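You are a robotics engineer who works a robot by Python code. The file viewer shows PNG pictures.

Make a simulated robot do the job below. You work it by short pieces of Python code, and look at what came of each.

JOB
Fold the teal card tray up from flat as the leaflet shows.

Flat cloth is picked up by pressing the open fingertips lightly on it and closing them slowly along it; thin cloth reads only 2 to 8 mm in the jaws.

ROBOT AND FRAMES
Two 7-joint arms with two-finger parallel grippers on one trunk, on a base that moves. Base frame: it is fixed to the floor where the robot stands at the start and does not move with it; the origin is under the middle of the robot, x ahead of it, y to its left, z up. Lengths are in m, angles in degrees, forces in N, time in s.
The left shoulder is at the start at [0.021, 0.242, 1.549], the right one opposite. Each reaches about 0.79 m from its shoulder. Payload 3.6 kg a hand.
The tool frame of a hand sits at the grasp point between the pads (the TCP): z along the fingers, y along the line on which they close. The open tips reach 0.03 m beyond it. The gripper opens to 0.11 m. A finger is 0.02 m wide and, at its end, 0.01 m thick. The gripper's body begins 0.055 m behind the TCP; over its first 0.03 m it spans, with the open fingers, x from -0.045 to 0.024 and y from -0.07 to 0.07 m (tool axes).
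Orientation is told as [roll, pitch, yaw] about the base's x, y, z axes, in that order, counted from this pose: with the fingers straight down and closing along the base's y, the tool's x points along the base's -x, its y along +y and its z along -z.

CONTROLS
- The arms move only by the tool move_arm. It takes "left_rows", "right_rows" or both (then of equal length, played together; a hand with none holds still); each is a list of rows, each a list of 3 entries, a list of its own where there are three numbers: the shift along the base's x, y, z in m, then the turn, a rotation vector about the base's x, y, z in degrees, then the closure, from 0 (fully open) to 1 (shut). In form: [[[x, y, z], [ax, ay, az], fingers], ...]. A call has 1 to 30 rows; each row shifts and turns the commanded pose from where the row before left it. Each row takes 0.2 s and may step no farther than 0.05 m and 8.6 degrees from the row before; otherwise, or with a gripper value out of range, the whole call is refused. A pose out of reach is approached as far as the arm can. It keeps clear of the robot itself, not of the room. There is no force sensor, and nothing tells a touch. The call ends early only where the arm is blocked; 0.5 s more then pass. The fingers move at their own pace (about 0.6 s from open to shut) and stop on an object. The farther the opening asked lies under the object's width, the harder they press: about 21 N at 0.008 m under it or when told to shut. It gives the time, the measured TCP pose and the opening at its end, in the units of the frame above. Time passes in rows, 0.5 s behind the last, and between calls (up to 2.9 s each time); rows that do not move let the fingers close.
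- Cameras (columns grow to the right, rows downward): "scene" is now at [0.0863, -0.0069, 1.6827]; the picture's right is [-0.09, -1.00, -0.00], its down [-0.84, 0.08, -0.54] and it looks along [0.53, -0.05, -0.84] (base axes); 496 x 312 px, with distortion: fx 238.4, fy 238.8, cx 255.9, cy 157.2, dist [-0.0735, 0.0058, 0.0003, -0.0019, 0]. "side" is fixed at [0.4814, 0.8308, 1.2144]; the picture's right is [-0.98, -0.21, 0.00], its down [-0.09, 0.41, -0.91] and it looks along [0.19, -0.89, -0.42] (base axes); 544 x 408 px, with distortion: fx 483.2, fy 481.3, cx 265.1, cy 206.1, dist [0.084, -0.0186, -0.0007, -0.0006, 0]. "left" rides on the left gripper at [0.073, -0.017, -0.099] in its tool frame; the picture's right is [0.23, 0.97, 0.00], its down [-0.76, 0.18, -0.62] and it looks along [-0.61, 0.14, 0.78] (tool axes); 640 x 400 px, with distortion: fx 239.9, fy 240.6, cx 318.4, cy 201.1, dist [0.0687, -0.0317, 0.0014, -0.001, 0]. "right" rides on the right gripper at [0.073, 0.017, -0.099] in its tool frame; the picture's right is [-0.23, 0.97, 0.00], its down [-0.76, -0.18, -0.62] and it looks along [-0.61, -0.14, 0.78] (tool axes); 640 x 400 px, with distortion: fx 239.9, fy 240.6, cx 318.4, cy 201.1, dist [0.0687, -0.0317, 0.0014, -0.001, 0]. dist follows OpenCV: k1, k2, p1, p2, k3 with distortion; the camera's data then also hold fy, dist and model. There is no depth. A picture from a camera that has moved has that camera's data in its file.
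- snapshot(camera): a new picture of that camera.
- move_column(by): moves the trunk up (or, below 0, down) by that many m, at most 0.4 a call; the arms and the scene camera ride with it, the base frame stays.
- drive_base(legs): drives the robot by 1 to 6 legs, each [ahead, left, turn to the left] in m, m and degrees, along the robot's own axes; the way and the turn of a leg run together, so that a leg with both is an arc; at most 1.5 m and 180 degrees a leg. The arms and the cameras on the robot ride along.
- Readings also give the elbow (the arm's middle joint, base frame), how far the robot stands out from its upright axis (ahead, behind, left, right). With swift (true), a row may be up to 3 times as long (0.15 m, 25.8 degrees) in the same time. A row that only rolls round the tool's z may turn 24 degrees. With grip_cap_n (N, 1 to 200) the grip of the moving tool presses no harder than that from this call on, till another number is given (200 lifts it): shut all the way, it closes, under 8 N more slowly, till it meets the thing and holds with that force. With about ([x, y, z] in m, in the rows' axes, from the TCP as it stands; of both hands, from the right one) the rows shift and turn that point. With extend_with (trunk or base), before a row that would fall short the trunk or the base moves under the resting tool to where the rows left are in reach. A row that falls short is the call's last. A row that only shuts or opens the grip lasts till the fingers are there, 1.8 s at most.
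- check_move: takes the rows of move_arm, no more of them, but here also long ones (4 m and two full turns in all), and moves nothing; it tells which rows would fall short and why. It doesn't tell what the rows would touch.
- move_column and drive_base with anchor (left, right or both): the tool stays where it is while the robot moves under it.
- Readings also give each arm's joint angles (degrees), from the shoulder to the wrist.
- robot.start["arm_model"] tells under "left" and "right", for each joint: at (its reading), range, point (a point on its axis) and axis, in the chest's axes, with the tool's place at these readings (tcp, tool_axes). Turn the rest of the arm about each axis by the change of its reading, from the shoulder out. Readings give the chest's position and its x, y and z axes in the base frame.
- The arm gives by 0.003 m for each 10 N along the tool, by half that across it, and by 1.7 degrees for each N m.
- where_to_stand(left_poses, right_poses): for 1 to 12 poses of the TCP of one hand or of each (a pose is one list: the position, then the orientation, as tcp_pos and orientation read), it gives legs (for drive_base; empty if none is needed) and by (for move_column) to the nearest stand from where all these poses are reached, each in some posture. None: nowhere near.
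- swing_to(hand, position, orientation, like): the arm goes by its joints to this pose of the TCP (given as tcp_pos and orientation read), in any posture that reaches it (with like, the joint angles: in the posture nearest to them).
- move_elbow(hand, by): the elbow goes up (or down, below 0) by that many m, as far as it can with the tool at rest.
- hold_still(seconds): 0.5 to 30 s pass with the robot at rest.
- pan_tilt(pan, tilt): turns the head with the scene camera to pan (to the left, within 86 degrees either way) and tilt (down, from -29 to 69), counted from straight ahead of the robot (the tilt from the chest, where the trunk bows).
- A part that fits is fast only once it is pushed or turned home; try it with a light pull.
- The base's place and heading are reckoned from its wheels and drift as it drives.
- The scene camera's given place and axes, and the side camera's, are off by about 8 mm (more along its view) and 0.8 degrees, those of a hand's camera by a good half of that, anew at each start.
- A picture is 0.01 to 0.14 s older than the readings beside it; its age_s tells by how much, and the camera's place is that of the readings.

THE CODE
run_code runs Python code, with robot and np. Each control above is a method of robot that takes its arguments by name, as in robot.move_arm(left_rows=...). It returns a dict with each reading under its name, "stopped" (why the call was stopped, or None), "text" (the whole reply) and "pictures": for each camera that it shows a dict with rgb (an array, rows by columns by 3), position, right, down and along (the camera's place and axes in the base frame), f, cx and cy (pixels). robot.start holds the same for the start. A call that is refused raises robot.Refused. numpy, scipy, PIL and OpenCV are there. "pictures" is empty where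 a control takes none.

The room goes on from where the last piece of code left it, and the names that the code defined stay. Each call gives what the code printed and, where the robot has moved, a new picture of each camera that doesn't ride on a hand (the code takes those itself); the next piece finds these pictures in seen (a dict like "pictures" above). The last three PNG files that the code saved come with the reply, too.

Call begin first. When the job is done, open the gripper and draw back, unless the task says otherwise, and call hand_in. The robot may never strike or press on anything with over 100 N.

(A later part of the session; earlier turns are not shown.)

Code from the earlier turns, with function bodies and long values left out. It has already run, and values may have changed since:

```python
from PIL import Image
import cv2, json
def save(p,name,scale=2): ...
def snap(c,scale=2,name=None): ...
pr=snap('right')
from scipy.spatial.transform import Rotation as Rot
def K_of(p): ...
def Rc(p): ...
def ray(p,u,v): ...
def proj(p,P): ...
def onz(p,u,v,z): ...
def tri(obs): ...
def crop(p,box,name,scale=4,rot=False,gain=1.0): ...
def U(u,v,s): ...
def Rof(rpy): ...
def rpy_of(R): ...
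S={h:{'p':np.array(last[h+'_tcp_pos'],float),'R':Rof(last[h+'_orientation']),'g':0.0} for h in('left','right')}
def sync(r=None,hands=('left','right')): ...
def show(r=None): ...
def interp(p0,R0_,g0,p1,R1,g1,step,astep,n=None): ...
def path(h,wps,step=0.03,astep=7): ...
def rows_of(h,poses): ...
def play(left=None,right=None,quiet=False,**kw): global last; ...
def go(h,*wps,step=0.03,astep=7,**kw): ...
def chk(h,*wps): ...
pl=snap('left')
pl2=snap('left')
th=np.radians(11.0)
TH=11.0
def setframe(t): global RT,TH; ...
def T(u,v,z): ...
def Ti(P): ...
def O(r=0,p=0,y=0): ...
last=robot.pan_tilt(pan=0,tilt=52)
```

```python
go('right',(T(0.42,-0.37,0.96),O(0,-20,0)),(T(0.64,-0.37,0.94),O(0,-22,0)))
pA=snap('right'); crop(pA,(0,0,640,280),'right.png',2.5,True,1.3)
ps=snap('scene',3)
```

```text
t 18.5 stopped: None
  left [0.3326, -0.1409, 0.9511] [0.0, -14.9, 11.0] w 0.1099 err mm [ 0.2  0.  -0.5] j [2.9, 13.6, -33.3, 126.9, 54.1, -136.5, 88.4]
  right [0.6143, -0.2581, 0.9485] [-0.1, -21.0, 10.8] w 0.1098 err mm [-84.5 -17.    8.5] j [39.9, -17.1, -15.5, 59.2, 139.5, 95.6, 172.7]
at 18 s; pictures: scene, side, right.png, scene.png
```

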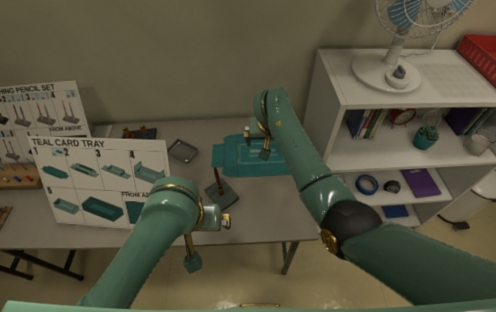

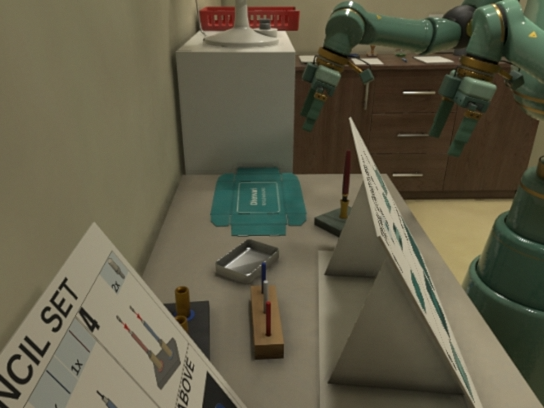

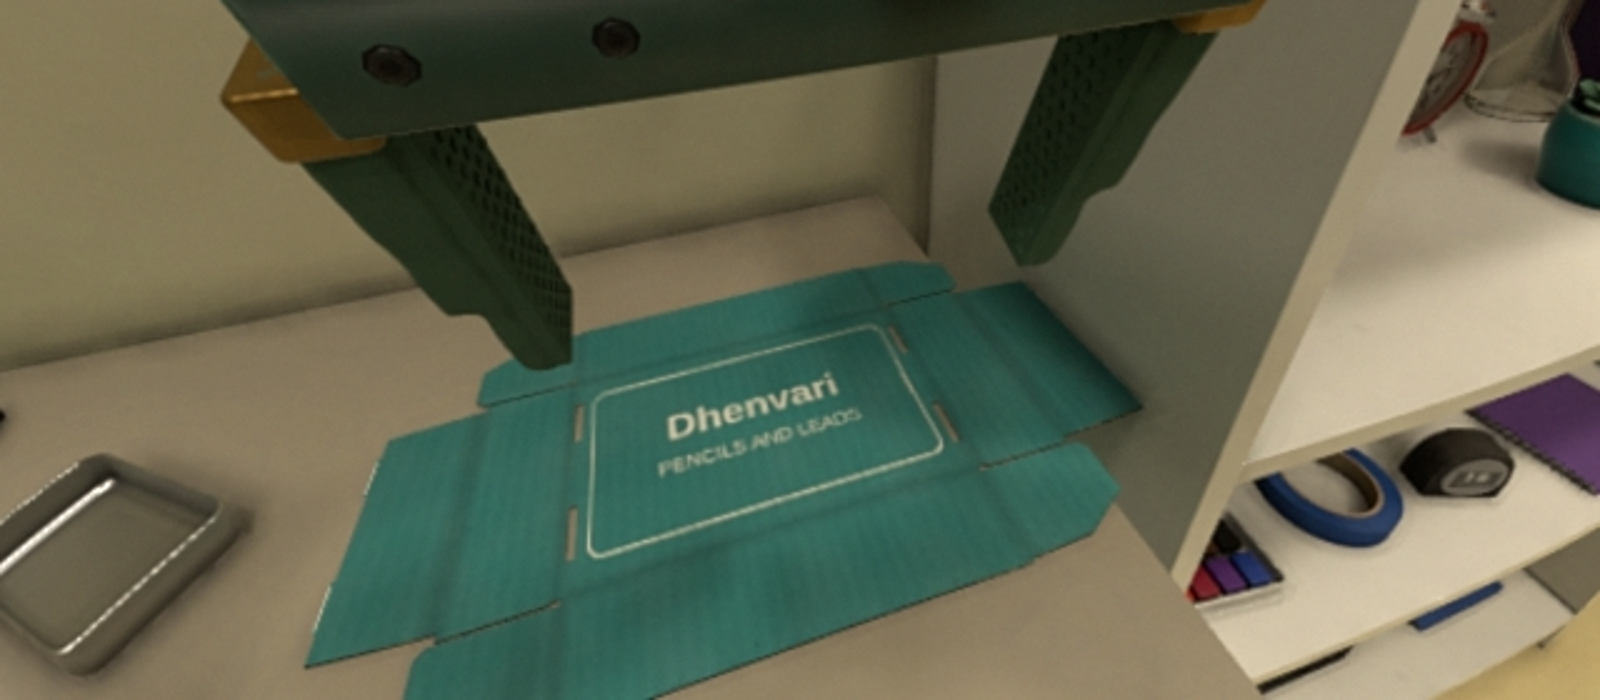

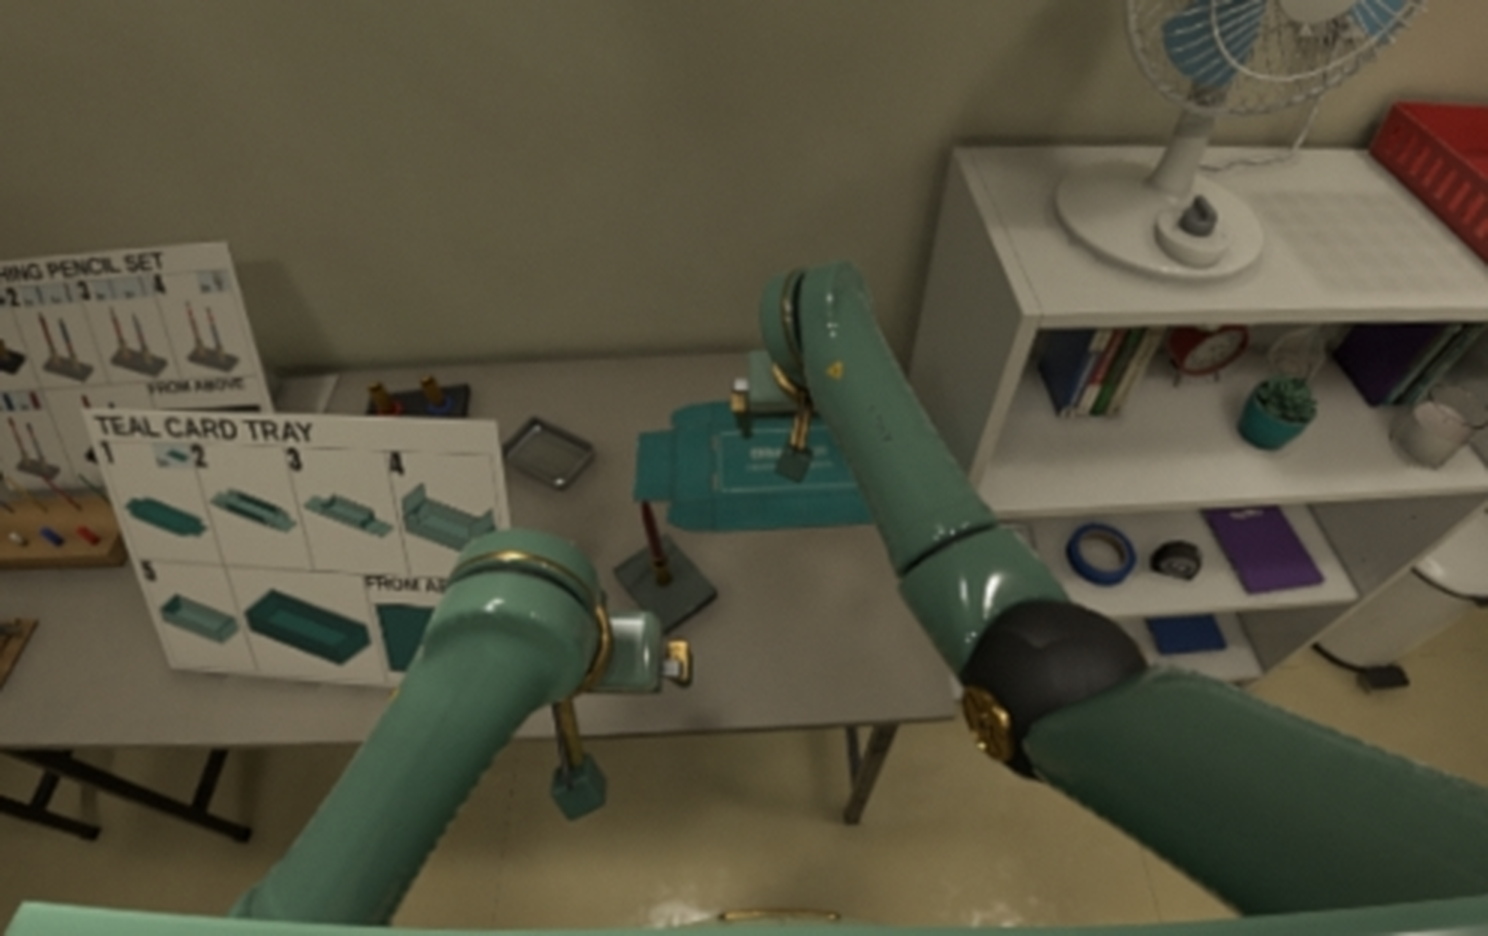

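```python
print(last['text']); sync()
def ortho(p,z,ur,vr,res=0.0004,name=None,grid=0.02,gain=1.3,marks=None):
    # image: up = +u, right = -v
    us=np.arange(ur[1],ur[0],-res);vs=np.arange(vr[1],vr[0],-res)
    Vg,Ug=np.meshgrid(vs,us)
    P=np.stack([Ug.ravel(),Vg.ravel(),np.full(Ug.size,z)],1)@RT.T
    Q=(P-np.array(p['position']))@Rc(p).T
    x=Q[:,0]/Q[:,2];y=Q[:,1]/Q[:,2];k1,k2,p1,p2,k3=p['dist'];r2=x*x+y*y
    rad=1+k1*r2+k2*r2**2+k3*r2**3
    xd=x*rad+2*p1*x*y+p2*(r2+2*x*x);yd=y*rad+p1*(r2+2*y*y)+2*p2*x*y
    mx=(p['f']*xd+p['cx']);my=(p.get('fy',p['f'])*yd+p['cy'])
    bad=(Q[:,2]<=0)|(r2>3.0);mx[bad]=-10
    im=cv2.remap(p['rgb'],mx.reshape(Ug.shape).astype(np.float32),my.reshape(Ug.shape).astype(np.float32),cv2.INTER_CUBIC)
    im=np.clip(im*float(gain),0,255).astype(np.uint8)
    if grid:
        for u in np.arange(np.ceil(ur[0]/grid)*grid,ur[1],grid):
            r=int(round((ur[1]-u)/res));cv2.putText(im,'%.2f'%u,(2,r+4),0,0.4,(255,255,0),1)
            for v in np.arange(np.ceil(vr[0]/grid)*grid,vr[1],grid):
                c=int(round((vr[1]-v)/res));cv2.circle(im,(c,r),1,(255,255,0),-1)
        for v in np.arange(np.ceil(vr[0]/grid)*grid,vr[1],grid):
            c=int(round((vr[1]-v)/res));cv2.putText(im,'%.2f'%v,(c-20,12),0,0.38,(255,255,0),1)
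    if name: Image.fromarray(im).save(name)
    return im
ortho(pA,0.742,(0.52,0.82),(-0.60,-0.12),0.00033,'a.png');
```

```text
t: 18.5
left_tcp_pos: [0.3326, -0.1409, 0.9511]
left_orientation: [0.0, -14.9, 11.0]
left_grip_width: 0.1099
left_joint angles: [2.9, 13.6, -33.3, 126.9, 54.1, -136.5, 88.4]
left_elbow: [0.0494, -0.0214, 1.0217]
right_tcp_pos: [0.6143, -0.2581, 0.9485]
right_orientation: [-0.1, -21.0, 10.8]
right_grip_width: 0.1098
right_joint angles: [39.9, -17.1, -15.5, 59.2, 139.5, 95.6, 172.7]
right_elbow: [0.3031, -0.4261, 1.1071]
right hand out of reach, approached as far as the arm can: row 11 (row 11: the arm would meet the robot's body; short by 0.029 m and 0.0 degrees)
right joints allow a turn about the tool's z of: [0.0, -360.0]
trunk travel left (down, up): [-0.443, 0.32]
robot x, y, heading: [0.0436, -0.3312, 10.2]
stands out: [0.595, 0.308, 0.368, 0.309]
chest position: [0.0616, -0.3246, 1.3277]
chest axes: [[0.9824, 0.18, -0.0505], [-0.1802, 0.9836, 0.0001], [0.0497, 0.009, 0.9987]]
head pan, tilt: [0.0, 52.1]
at 18 s; pictures: a.png
```

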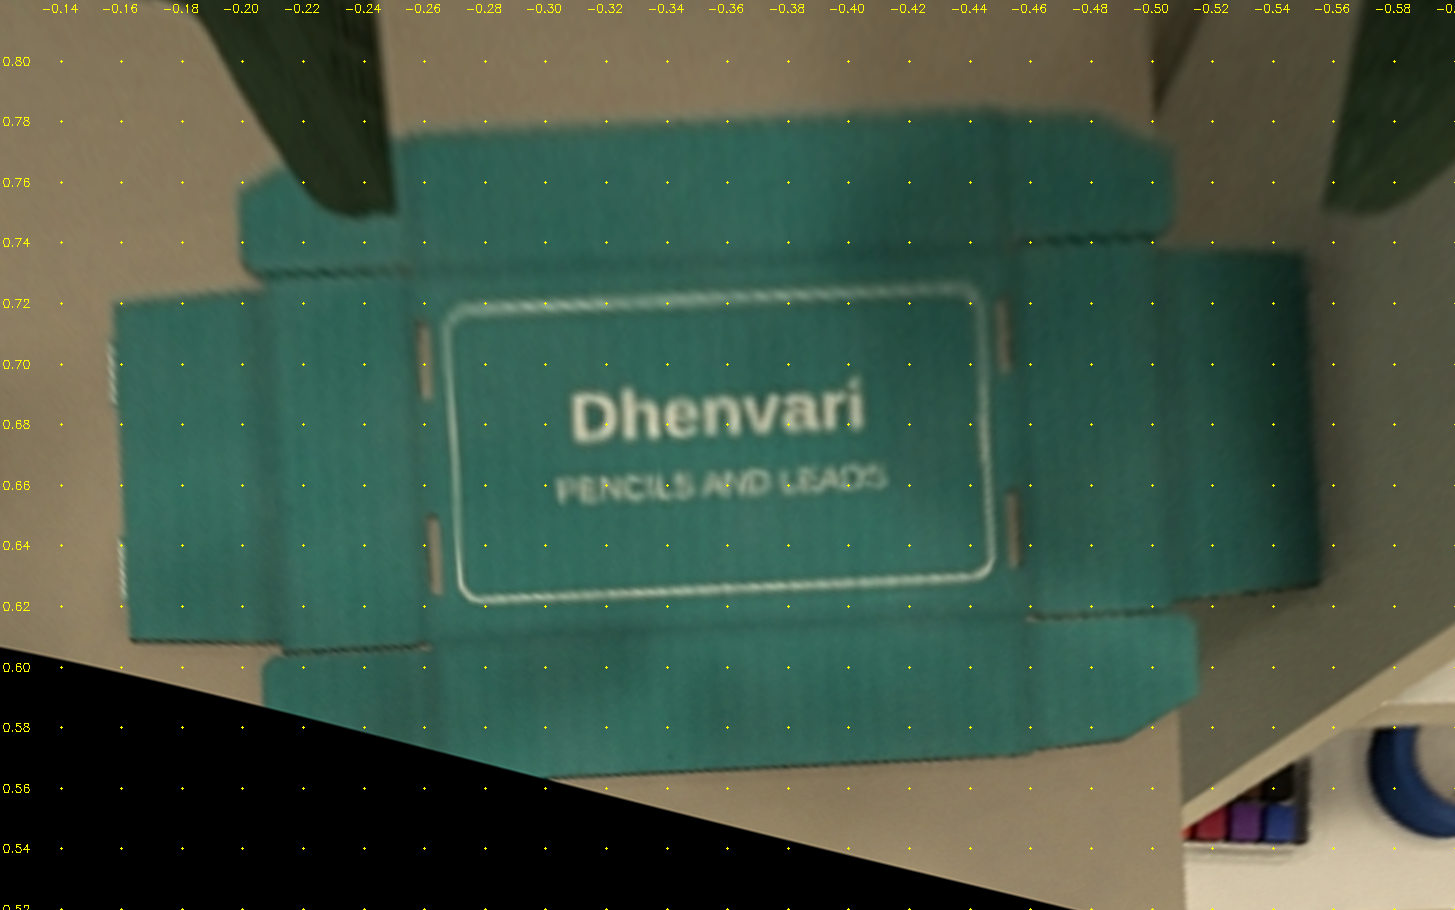

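```python
import time
from scipy.optimize import least_squares
AM=robot.start['arm_model']
def fk(h,q,r=None,chest=None):
    m=AM[h];R=np.eye(3);t=np.zeros(3);pts=[]
    for i in range(7):
        a=np.array(m['axis'][i]);a=a/np.linalg.norm(a);p=np.array(m['point'][i])
        pts.append(R@p+t)
        Ri=Rot.from_rotvec(a*np.radians(q[i]-m['at'][i])).as_matrix()
        t=R@(p-Ri@p)+t;R=R@Ri
    P=R@np.array(m['tcp'])+t;Rt=R@np.array(m['tool_axes']).T
    r=r or last
    C=np.array(r['chest axes']).T;c=np.array(r['chest position'])
    if chest is not None: c,C=chest
    return C@P+c,C@Rt,[C@x+c for x in pts]
for h in('left','right'):
    P,R,pts=fk(h,last[h+'_joint angles']);print(h,P.round(4),last[h+'_tcp_pos'],rpy_of(R).round(1),last[h+'_orientation'])
def ik_all(h,P,R,n=30,chest=None,seed=0):
    rng=np.random.default_rng(seed);rg=np.array(AM[h]['range']);mid=rg.mean(1);half=(rg[:,1]-rg[:,0])/2;sols=[]
    def f(q):
        p,r,_=fk(h,q,chest=chest)
        return np.r_[(p-P)*100,Rot.from_matrix(r@R.T).as_rotvec()*20,0.05*((q-mid)/half)**3,0.001*(q[1]-25)]
    for k in range(n):
        s=least_squares(f,mid+half*rng.uniform(-.8,.8,7),bounds=(rg[:,0],rg[:,1]),max_nfev=60)
        if np.abs(s.fun[:6]).max()<0.1 and not any(np.abs(s.x-x).max()<12 for x in sols): sols.append(s.x)
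    return sols
t0=time.time()
for h,P,R in(('right',T(0.6,-0.37,0.8),O(0,-20,0)),):
    for s in ik_all(h,P,R,16): print(h,s.round(0))
print(time.time()-t0)
ortho(ps,0.742,(0.25,0.95),(-0.7,0.1),0.0006,'a.png',grid=0.05);
ortho(pr,0.742,(0.25,0.95),(-0.7,0.1),0.0006,'b.png',grid=0.05);
```

```text
left [ 0.333  -0.1396  0.95  ] [0.3326, -0.1409, 0.9511] [  0.1 -15.   11. ] [0.0, -14.9, 11.0]
right [ 0.6137 -0.2562  0.9481] [0.6143, -0.2581, 0.9485] [ -0.2 -21.   10.9] [-0.1, -21.0, 10.8]
2.581348180770874
at 18 s; pictures: a.png, b.png
```

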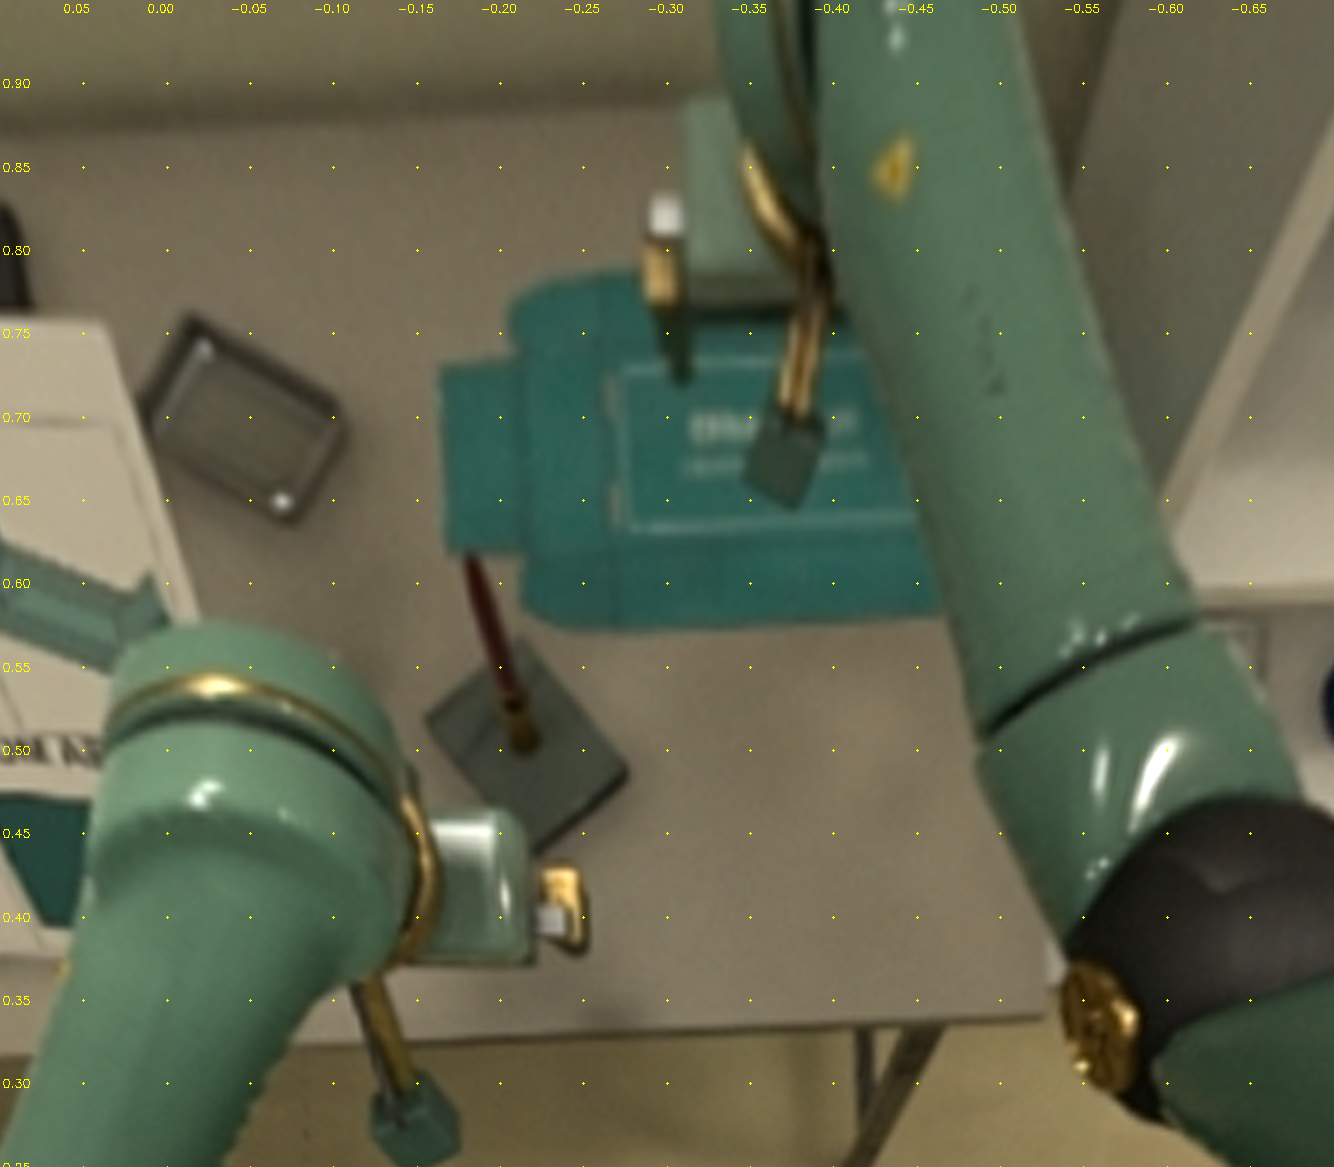

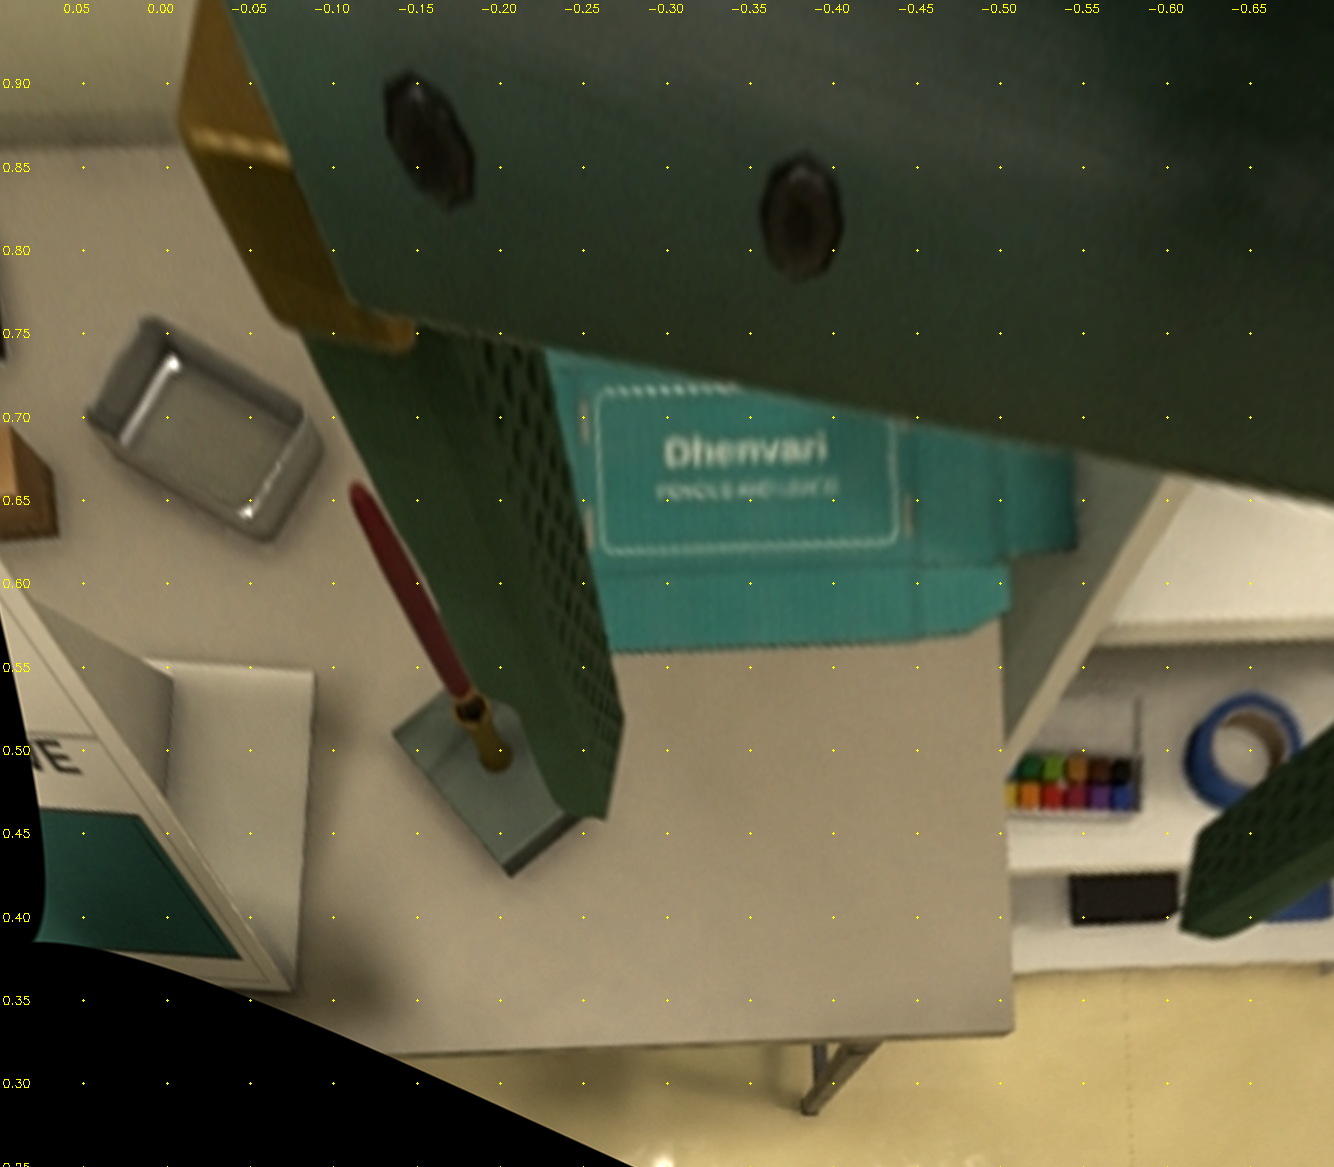

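```python
setframe(12.7)
def play(left=None,right=None,quiet=False,**kw):
    global last
    P={h:list(v) for h,v in(('left',left),('right',right)) if v}
    n=max(len(v) for v in P.values())
    for h in P: P[h]+= [P[h][-1]]*(n-len(P[h]))
    for i in range(0,n,30):
        args={h+'_rows':rows_of(h,P[h][i:i+30]) for h in P}
        last=robot.move_arm(**args,**kw)
        for h in P:
            p,R,g=P[h][i:i+30][-1];S[h].update(p=p,R=R,g=g)
        odd=[l for l in last['text'].split('\n') if ('out of reach' in l or 'short' in l or 'blocked' in l)]
        if last['stopped'] or odd:
            print('STOPPED',last['stopped'],odd); show(); sync(hands=tuple(P)); raise RuntimeError('move ended early')
    if not quiet: show()
    return True
def show(r=None):
    r=r or last
    print('t',r['t'],'stopped:',r['stopped'])
    for h in('left','right'):
        print(' ',h,'uvz',Ti(r[h+'_tcp_pos']).round(4),'rpy',rpy_of(RT.T@Rof(r[h+'_orientation'])).round(1),'w',r[h+'_grip_width'],'err mm',np.round(Ti(np.array(r[h+'_tcp_pos'])-S[h]['p'])*1000,1),'j',np.round(r[h+'_joint angles']).astype(int).tolist())
go('right',(T(0.40,-0.5,0.95),O(0,-15,0)))
last=robot.pan_tilt(pan=0,tilt=69)
ps=snap('scene',3)
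ortho(ps,0.0,(-0.1,0.9),(-1.0,0.2),0.001,'a.png',grid=0.1);
print(Ti([*last['robot x, y, heading'][:2],0]))
print(robot.where_to_stand(right_poses=[[*T(0.67,-0.37,0.77),0,0,12.7]])['text'])
```

```text
t 20.3 stopped: None
  left uvz [ 0.294  -0.2112  0.9503] rpy [  0.  -14.9  -1.7] w 0.1099 err mm [ 0.5 -0.6 -0.8] j [3, 14, -33, 127, 54, -136, 88]
  right uvz [ 0.4002 -0.4991  0.9493] rpy [ -0.1 -15.3   0. ] w 0.1098 err mm [ 0.2  0.9 -0.7] j [14, -3, -13, 106, 130, 128, 144]
[-0.03027976 -0.33268234  0.        ]
legs: [[0.15, 0.0, 0.0]]
by: -0.3
at 21 s; pictures: scene, side, scene.png, a.png
```

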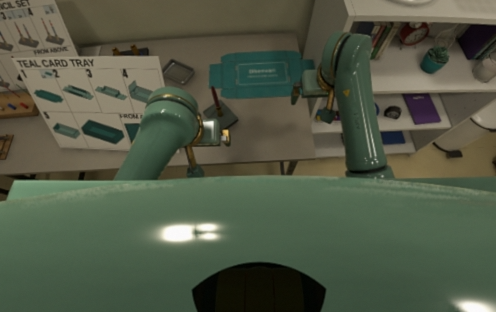

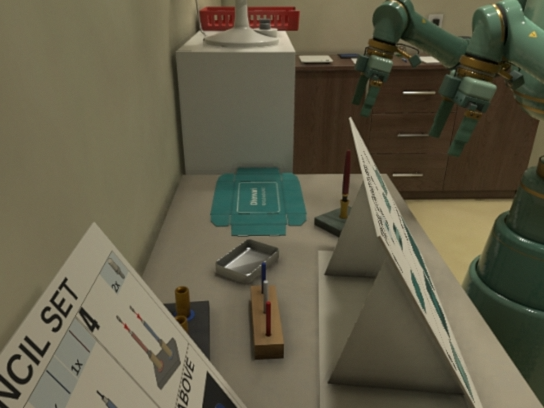

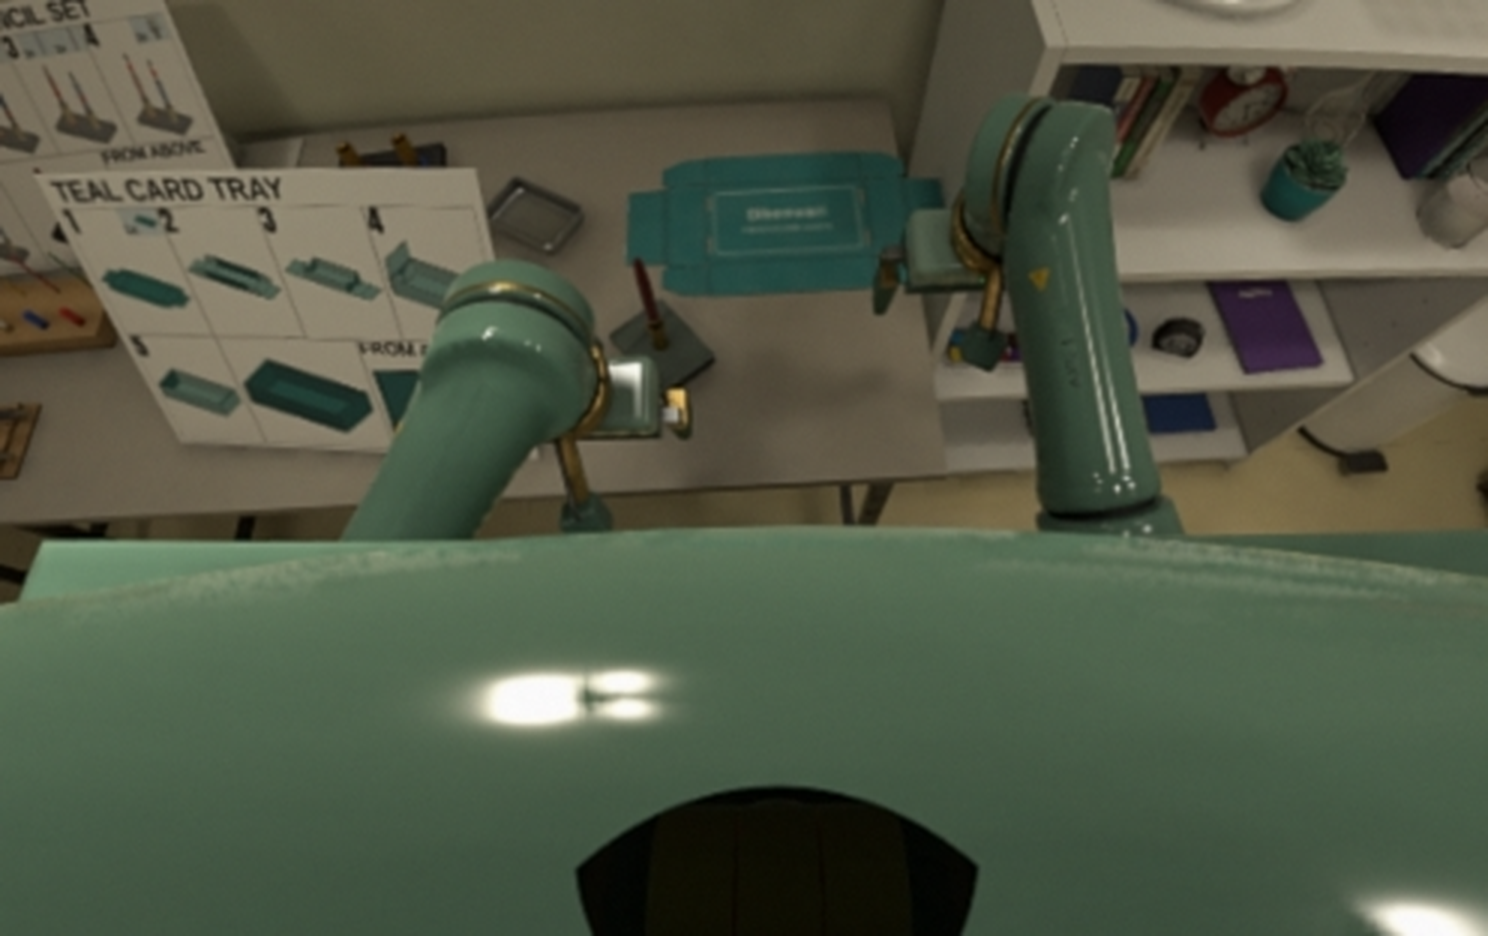

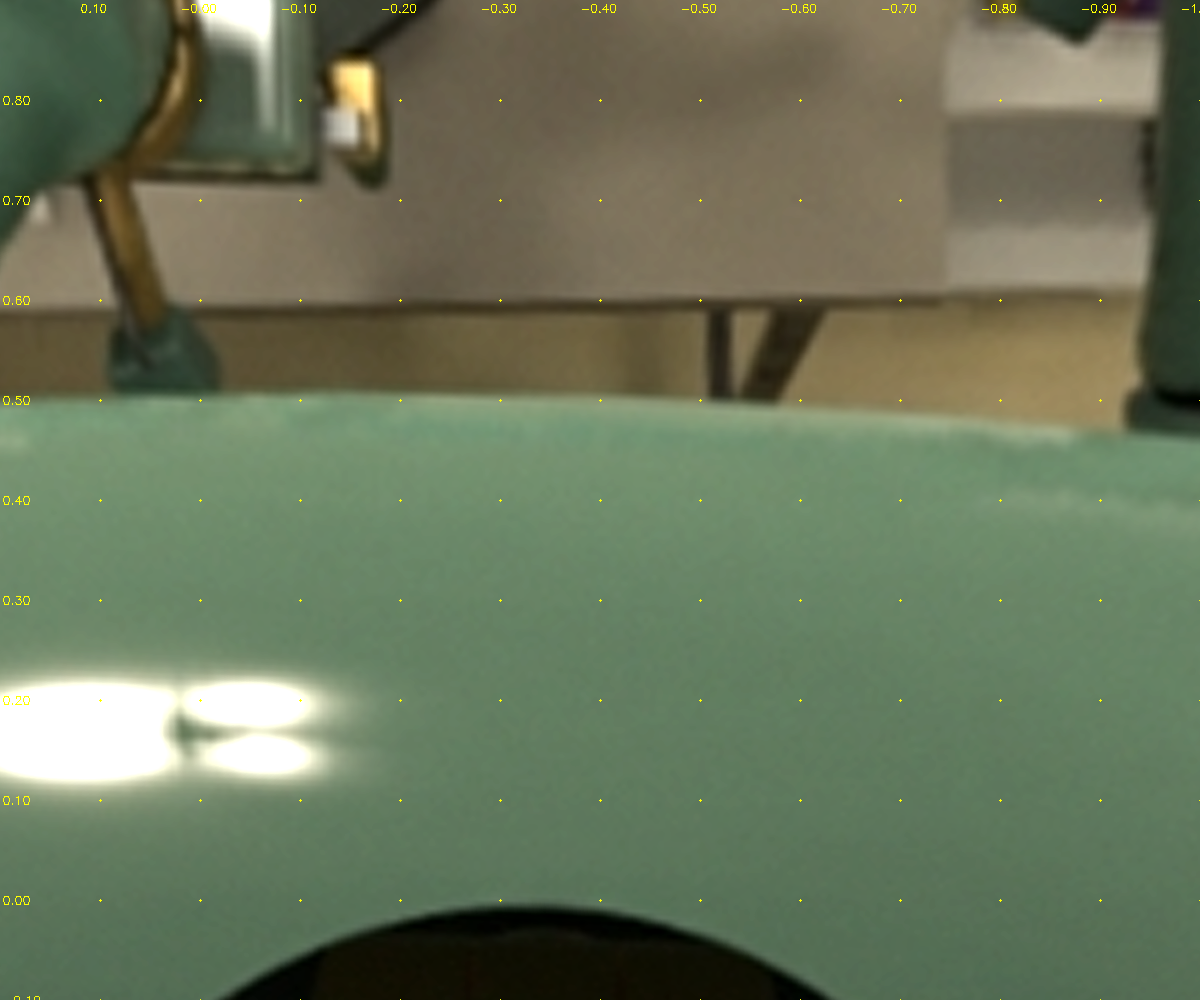

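```python
last=robot.pan_tilt(pan=0,tilt=52)
play(left=path('left',[(T(0.27,-0.18,1.09),O(0,-50,0))]),right=path('right',[(T(0.34,-0.47,1.07),O(0,-40,20))]))
last=robot.drive_base(legs=[[0,0,2.5],[0.11,0.0,0]]); sync(); print(last['stopped'],last['robot x, y, heading'],Ti([*last['robot x, y, heading'][:2],0]))
last=robot.move_column(by=-0.1); sync(); print(last['text']); show()
for P,R in((T(0.66,-0.37,0.772),O(0,0,90)),(T(0.66,-0.37,0.772),O(0,-25,45)),(T(0.66,-0.37,0.772),O(0,-30,0))):
    print([s.round(0).tolist() for s in ik_all('right',P,R,12)])
```

```text
STOPPED None ['left hand out of reach, approached as far as the arm can: row 4 (row 4: joint 4 at its end (1 is at the shoulder); short by 0.024 m and 6.0 degrees)']
t 23.9 stopped: None
  left uvz [ 0.2828 -0.1942  1.0199] rpy [  0.4 -33.1  -1.1] w 0.1099 err mm [ 12.8 -14.2 -70.1] j [0, 21, -40, 144, 38, -132, 90]
  right uvz [ 0.3532 -0.4737  1.0441] rpy [  0.2 -35.2  16.3] w 0.1098 err mm [ 13.2  -3.7 -25.9] j [4, 0, -17, 134, 138, 124, 136]
Traceback (most recent call last):
  File "code12", line 3, in <module>
    play(left=path('left',[(T(0.27,-0.18,1.09),O(0,-50,0))]),right=path('right',[(T(0.34,-0.47,1.07),O(0,-40,20))]))
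    ~~~~^^^^^^^^^^^^^^^^^^^^^^^^^^^^^^^^^^^^^^^^^^^^^^^^^^^^^^^^^^^^^^^^^^^^^^^^^^^^^^^^^^^^^^^^^^^^^^^^^^^^^^^^^^^^
  File "code11", line 15, in play
    print('STOPPED',last['stopped'],odd); show(); sync(hands=tuple(P)); raise RuntimeError('move ended early')
                                                                        ^^^^^^^^^^^^^^^^^^^^^^^^^^^^^^^^^^^^^^
RuntimeError: move ended early
at 24 s; pictures: scene, side
```

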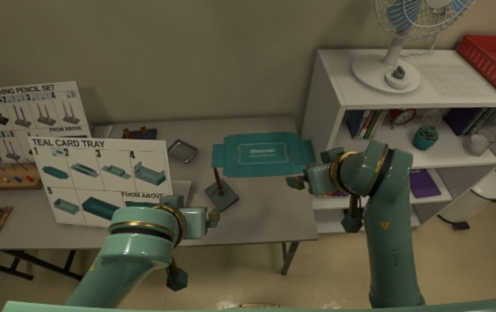

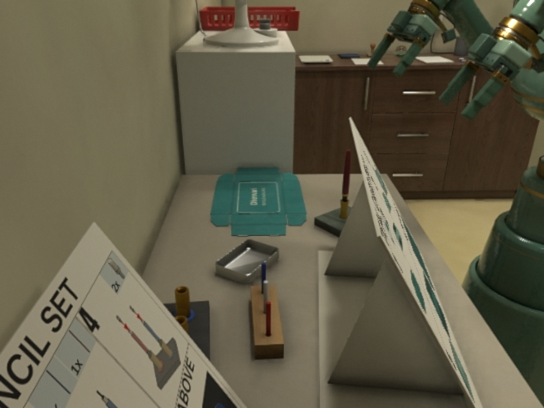

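```python
play(left=path('left',[(T(0.36,-0.23,1.15),O(0,-40,0),1.0)]),right=path('right',[(T(0.36,-0.46,1.07),O(0,-35,20))]))
last=robot.drive_base(legs=[[0,0,2.5],[0.11,0.0,0]]); sync(); print(last['stopped'],last['robot x, y, heading'],Ti([*last['robot x, y, heading'][:2],0]))
last=robot.move_column(by=-0.1); sync(); print(last['text']); show()
for P,R in((T(0.66,-0.37,0.772),O(0,0,90)),(T(0.66,-0.37,0.772),O(0,-25,45)),(T(0.66,-0.37,0.772),O(0,-30,0))):
    print([s.round(0).tolist() for s in ik_all('right',P,R,12)])
```

```text
t 27.1 stopped: None
  left uvz [ 0.3582 -0.2316  1.1503] rpy [  0.2 -40.    0.2] w 0.0 err mm [-1.8 -1.6  0.3] j [82, 34, -87, 140, 91, -132, 149]
  right uvz [ 0.3582 -0.4611  1.0718] rpy [  0.4 -35.   19.4] w 0.1098 err mm [-1.8 -1.1  1.8] j [10, 2, -20, 134, 135, 134, 132]
None [0.1487, -0.2994, 12.9] [ 0.07924003 -0.32476617  0.        ]
t: 31.2
left_tcp_pos: [0.5015, -0.1067, 1.0531]
left_orientation: [0.1, -40.0, 15.4]
left_grip_width: 0.0
left_joint angles: [103.8, 31.5, -104.7, 143.7, 89.0, -118.7, 156.2]
left_elbow: [0.398, 0.1469, 1.2579]
right_tcp_pos: [0.5625, -0.3292, 0.9725]
right_orientation: [0.3, -34.9, 34.8]
right_grip_width: 0.1098
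right_joint angles: [11.1, 2.7, -22.0, 138.7, 132.5, 136.5, 132.2]
right_elbow: [0.3156, -0.5184, 0.92]
trunk travel left (down, up): [-0.343, 0.42]
robot x, y, heading: [0.1485, -0.2995, 12.9]
stands out: [0.441, 0.305, 0.449, 0.31]
chest position: [0.1911, -0.2934, 1.2298]
chest axes: [[0.9687, 0.2217, -0.1113], [-0.2231, 0.9748, -0.0002], [0.1085, 0.025, 0.9938]]
head pan, tilt: [0.0, 52.1]
t 31.2 stopped: None
  left uvz [ 0.4658 -0.2143  1.0531] rpy [  0.1 -40.    2.7] w 0.0 err mm [0. 0. 0.] j [104, 32, -105, 144, 89, -119, 156]
  right uvz [ 0.4764 -0.4448  0.9725] rpy [  0.3 -34.9  22.1] w 0.1098 err mm [0. 0. 0.] j [11, 3, -22, 139, 132, 136, 132]
[]
[[79.0, 7.0, -123.0, 55.0, 98.0, -31.0, 18.0], [56.0, 10.0, -71.0, 55.0, -143.0, 59.0, 162.0], [55.0, 10.0, -67.0, 55.0, 67.0, -61.0, 12.0]]
[[57.0, 7.0, -80.0, 59.0, 44.0, -69.0, 85.0], [72.0, 5.0, -111.0, 59.0, -152.0, 58.0, -113.0], [80.0, 1.0, -127.0, 59.0, -140.0, 49.0, -102.0]]
at 31 s; pictures: scene, side
```

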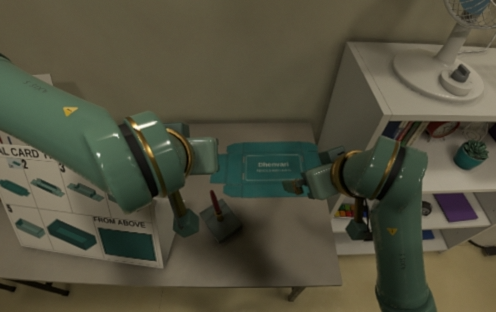

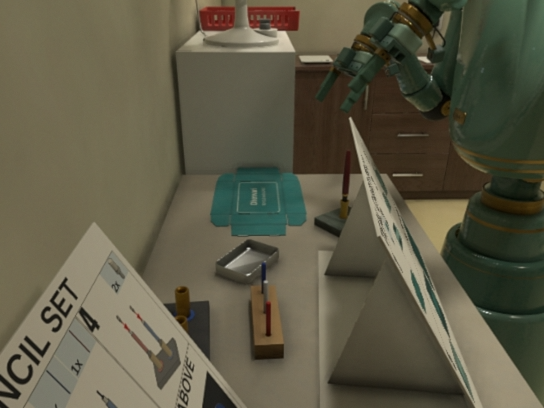

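```python
last=robot.drive_base(legs=[[-0.22,0,0]]); sync(); show()
Pt=T(0.30,-0.45,0.97);Rt=O(0,-25,20)
sols=ik_all('right',Pt,Rt,20); print([s.round(0).tolist() for s in sols])
```

```text
t 33.2 stopped: None
  left uvz [ 0.2437 -0.2166  1.0511] rpy [  0.1 -40.    2.6] w 0.0 err mm [0. 0. 0.] j [104, 32, -105, 144, 89, -118, 156]
  right uvz [ 0.2529 -0.446   0.9713] rpy [  0.3 -34.8  21.8] w 0.1098 err mm [0. 0. 0.] j [11, 3, -22, 139, 132, 136, 132]
[[101.0, 39.0, -113.0, 125.0, 77.0, -75.0, 97.0], [-66.0, 147.0, 52.0, 125.0, 73.0, -61.0, 101.0], [98.0, 40.0, -109.0, 125.0, -147.0, 78.0, -127.0], [44.0, 30.0, -47.0, 125.0, 81.0, -126.0, 86.0], [26.0, 7.0, -24.0, 125.0, 131.0, 152.0, 130.0]]
at 33 s; pictures: scene, side
```

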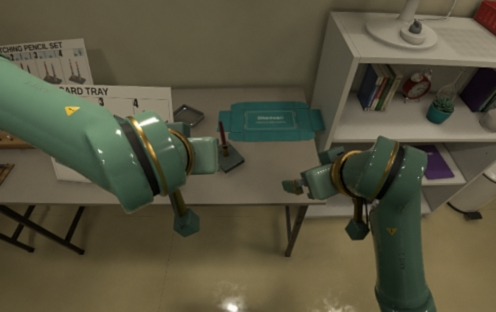

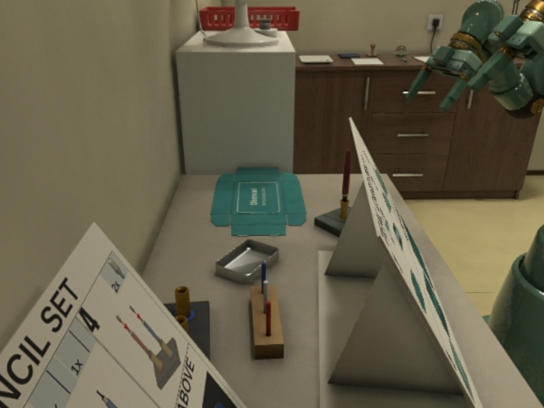

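```python
Pt=T(0.27,-0.48,0.97);Rt=O(0,-35,20)
try:
    last=robot.swing_to(hand='right',position=Pt.tolist(),orientation=rpy_of(Rt).tolist(),like=[44,30,-47,125,70,-115,80]); sync(); print(last['text']); show()
except robot.Refused as e: print(e)
```

```text
t: 38.4
left_tcp_pos: [0.2863, -0.1572, 1.0518]
left_orientation: [0.1, -40.0, 15.3]
left_grip_width: 0.0
left_joint angles: [103.5, 31.5, -104.7, 143.4, 88.8, -118.5, 155.9]
left_elbow: [0.181, 0.0923, 1.2552]
right_tcp_pos: [0.3696, -0.4087, 0.9701]
right_orientation: [0.0, -35.0, 32.7]
right_grip_width: 0.1098
right_joint angles: [35.0, 41.6, -46.9, 137.4, 64.7, -110.5, 80.6]
right_elbow: [0.2247, -0.7355, 1.0234]
trunk travel left (down, up): [-0.343, 0.42]
robot x, y, heading: [-0.0636, -0.3513, 12.7]
stands out: [0.455, 0.274, 0.449, 0.508]
chest position: [-0.024, -0.3443, 1.231]
chest axes: [[0.9692, 0.2197, -0.1114], [-0.2211, 0.9753, 0.0001], [0.1086, 0.0246, 0.9938]]
head pan, tilt: [0.0, 52.1]
t 38.4 stopped: None
  left uvz [ 0.2447 -0.2163  1.0518] rpy [  0.1 -40.    2.6] w 0.0 err mm [0. 0. 0.] j [104, 32, -105, 143, 89, -118, 156]
  right uvz [ 0.2707 -0.48    0.9701] rpy [  0. -35.  20.] w 0.1098 err mm [0. 0. 0.] j [35, 42, -47, 137, 65, -110, 81]
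at 38 s; pictures: scene, side
```

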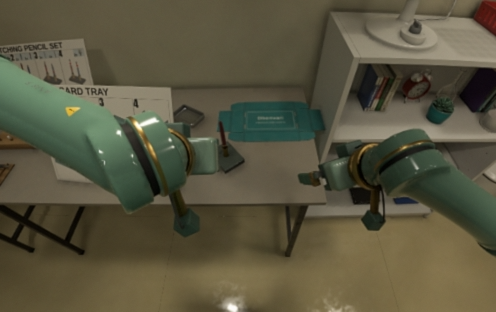

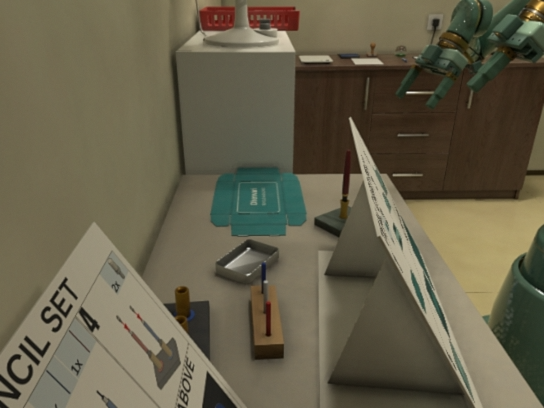

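```python
def boxdist(P,lo,hi): return np.linalg.norm(np.maximum(np.maximum(np.array(lo)-P,P-np.array(hi)),0))
OBS={'shelf':([0.566,-1.3,0],[0.9,-0.578,1.055]),'fan':([0.55,-0.98,1.055],[0.9,-0.6,1.5]),'pen':([0.465,-0.235,0.74],[0.49,-0.21,0.915]),
     'penbase':([0.415,-0.285,0.74],[0.54,-0.16,0.76]),'leaflet':([0.34,-0.1,0.74],[0.56,0.4,1.01]),'table':([0.315,-0.525,0.70],[0.87,0.7,0.742])}
def armpts(h,q,r=None):
    P,R,pts=fk(h,q,r)
    segs=[(pts[1],pts[3],0.06,'upper'),(pts[3],pts[5],0.052,'fore'),(pts[5],P-R[:,2]*0.10,0.05,'wrist'),(P-R[:,2]*0.07-R[:,1]*0.06-R[:,0]*0.01,P-R[:,2]*0.07+R[:,1]*0.06-R[:,0]*0.01,0.035,'body'),
          (P+R@np.array([0.08,0,-0.11]),P+R@np.array([0.08,0,-0.11]),0.035,'cam')]
    return [(Ti(a+(b-a)*t),rad,n) for a,b,rad,n in segs for t in np.linspace(0,1,8)]
def gaps(h,q=None,lim=0.08):
    ap=armpts(h,q if q is not None else last[h+'_joint angles']);out={}
    for k,(lo,hi) in OBS.items():
        d,n=min((boxdist(P,lo,hi)-rad,n) for P,rad,n in ap)
        if d<lim: out[k]=(round(float(d),3),n)
    return out
go('left',(T(0.24,0.05,1.13),O(0,-55,0)))
print(gaps('left'),last['left_elbow'])
last=robot.drive_base(legs=[[0.22,0.06,0]]); sync(); show(); print(last['robot x, y, heading'],gaps('left'),gaps('right'))
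go('right',(T(0.56,-0.385,0.93),O(0,-28,10)))
print(gaps('right'),Ti(last['right_elbow']))
go('right',(T(0.66,-0.375,0.91),O(0,-22,0)))
print(gaps('right'),Ti(last['right_elbow']))
pB=snap('right'); 
ortho(pB,0.742,(0.50,0.90),(-0.62,-0.06),0.0004,'a.png');
```

```text
STOPPED None ['left hand out of reach, approached as far as the arm can: row 1 (row 1: joint 4 at its end (1 is at the shoulder); short by 0.024 m and 1.0 degrees)']
t 39.8 stopped: None
  left uvz [ 0.2459 -0.2128  1.0525] rpy [  0.1 -39.9   2.6] w 0.0 err mm [   5.9 -262.8  -77.5] j [104, 32, -104, 144, 89, -118, 155]
  right uvz [ 0.271  -0.4795  0.9699] rpy [  0. -35.  20.] w 0.1098 err mm [ 0.3  0.4 -0.2] j [35, 42, -47, 137, 65, -110, 80]
Traceback (most recent call last):
  File "code16", line 16, in <module>
    go('left',(T(0.24,0.05,1.13),O(0,-55,0)))
    ~~^^^^^^^^^^^^^^^^^^^^^^^^^^^^^^^^^^^^^^^
  File "code4", line 48, in go
    return play(**{h:path(h,wps,step,astep)},**kw)
  File "code11", line 15, in play
    print('STOPPED',last['stopped'],odd); show(); sync(hands=tuple(P)); raise RuntimeError('move ended early')
                                                                        ^^^^^^^^^^^^^^^^^^^^^^^^^^^^^^^^^^^^^^
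RuntimeError: move ended early
at 40 s; pictures: scene, side
```

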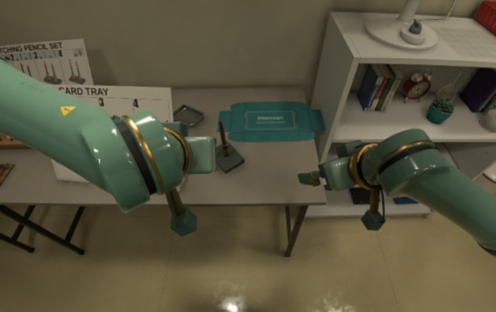

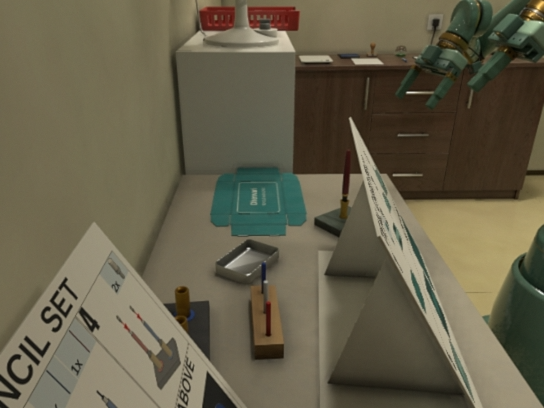

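```python
go('left',(T(0.36,-0.17,1.10),O(0,-55,0)),(T(0.34,0.04,1.13),O(0,-65,0)))
print(gaps('left'),Ti(last['left_elbow']))
```

```text
t 42.8 stopped: None
  left uvz [0.3387 0.042  1.1311] rpy [  0.5 -65.2  -0.9] w 0.0 err mm [-1.3  2.   1.1] j [99, 92, -96, 136, 44, -56, 84]
  right uvz [ 0.2709 -0.4795  0.9699] rpy [  0. -35.  20.] w 0.1098 err mm [ 0.2  0.5 -0.2] j [35, 42, -47, 138, 65, -111, 81]
{} [-0.05988943  0.22322783  1.2245    ]
at 43 s; pictures: scene, side
```

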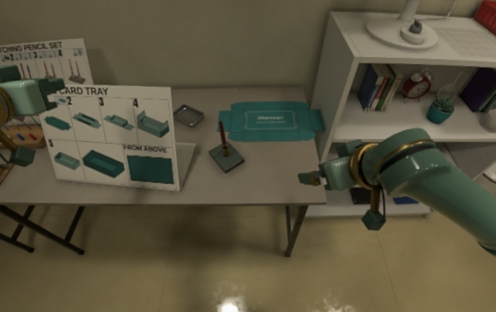

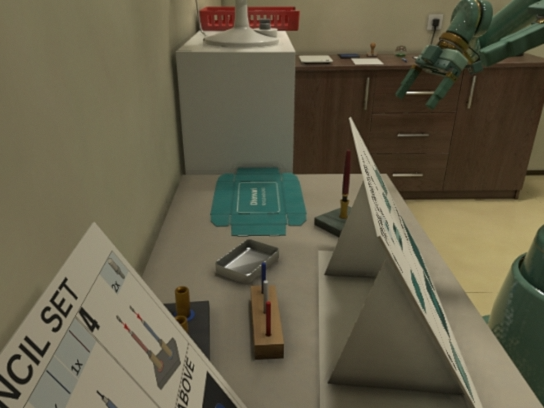

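```python
last=robot.drive_base(legs=[[0.22,0.05,0]]); sync(); show(); print(last['robot x, y, heading'],gaps('left'),gaps('right'))
go('right',(T(0.56,-0.385,0.93),O(0,-28,10)))
print(gaps('right'),Ti(last['right_elbow']))
go('right',(T(0.66,-0.375,0.91),O(0,-22,0)))
print(gaps('right'),Ti(last['right_elbow']))
pB=snap('right'); 
ortho(pB,0.742,(0.50,0.90),(-0.62,-0.06),0.0004,'a.png');
```

```text
t 45.5 stopped: None
  left uvz [0.5626 0.0901 1.1305] rpy [  0.4 -65.2  -0.8] w 0.0 err mm [0. 0. 0.] j [99, 91, -96, 136, 44, -56, 85]
  right uvz [ 0.4935 -0.4307  0.9695] rpy [ -0.  -35.   19.8] w 0.1098 err mm [0. 0. 0.] j [35, 42, -47, 138, 65, -111, 81]
[0.1425, -0.256, 12.6] {'leaflet': (0.059, 'cam')} {'shelf': (0.08, 'body')}
t 46.5 stopped: None
  left uvz [0.5626 0.09   1.1303] rpy [  0.4 -65.2  -0.9] w 0.0 err mm [-0.  -0.1 -0.2] j [99, 91, -96, 136, 44, -56, 85]
  right uvz [ 0.5581 -0.386   0.9302] rpy [ -0.3 -27.8   9.8] w 0.1098 err mm [-1.9 -1.   0.2] j [43, 25, -52, 115, 65, -118, 87]
{} [ 0.32960297 -0.63253727  1.0028    ]
t 47.7 stopped: None
  left uvz [0.5626 0.09   1.1303] rpy [  0.5 -65.2  -0.9] w 0.0 err mm [-0.  -0.1 -0.2] j [99, 91, -96, 136, 44, -56, 85]
  right uvz [ 0.6582 -0.3748  0.9076] rpy [  0.1 -21.7   0.4] w 0.1098 err mm [-1.8  0.2 -2.4] j [53, 13, -50, 82, 63, -110, 80]
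{'shelf': (0.079, 'fore')} [ 0.37942447 -0.56975433  1.0311    ]
at 48 s; pictures: scene, side, right.png, a.png
```

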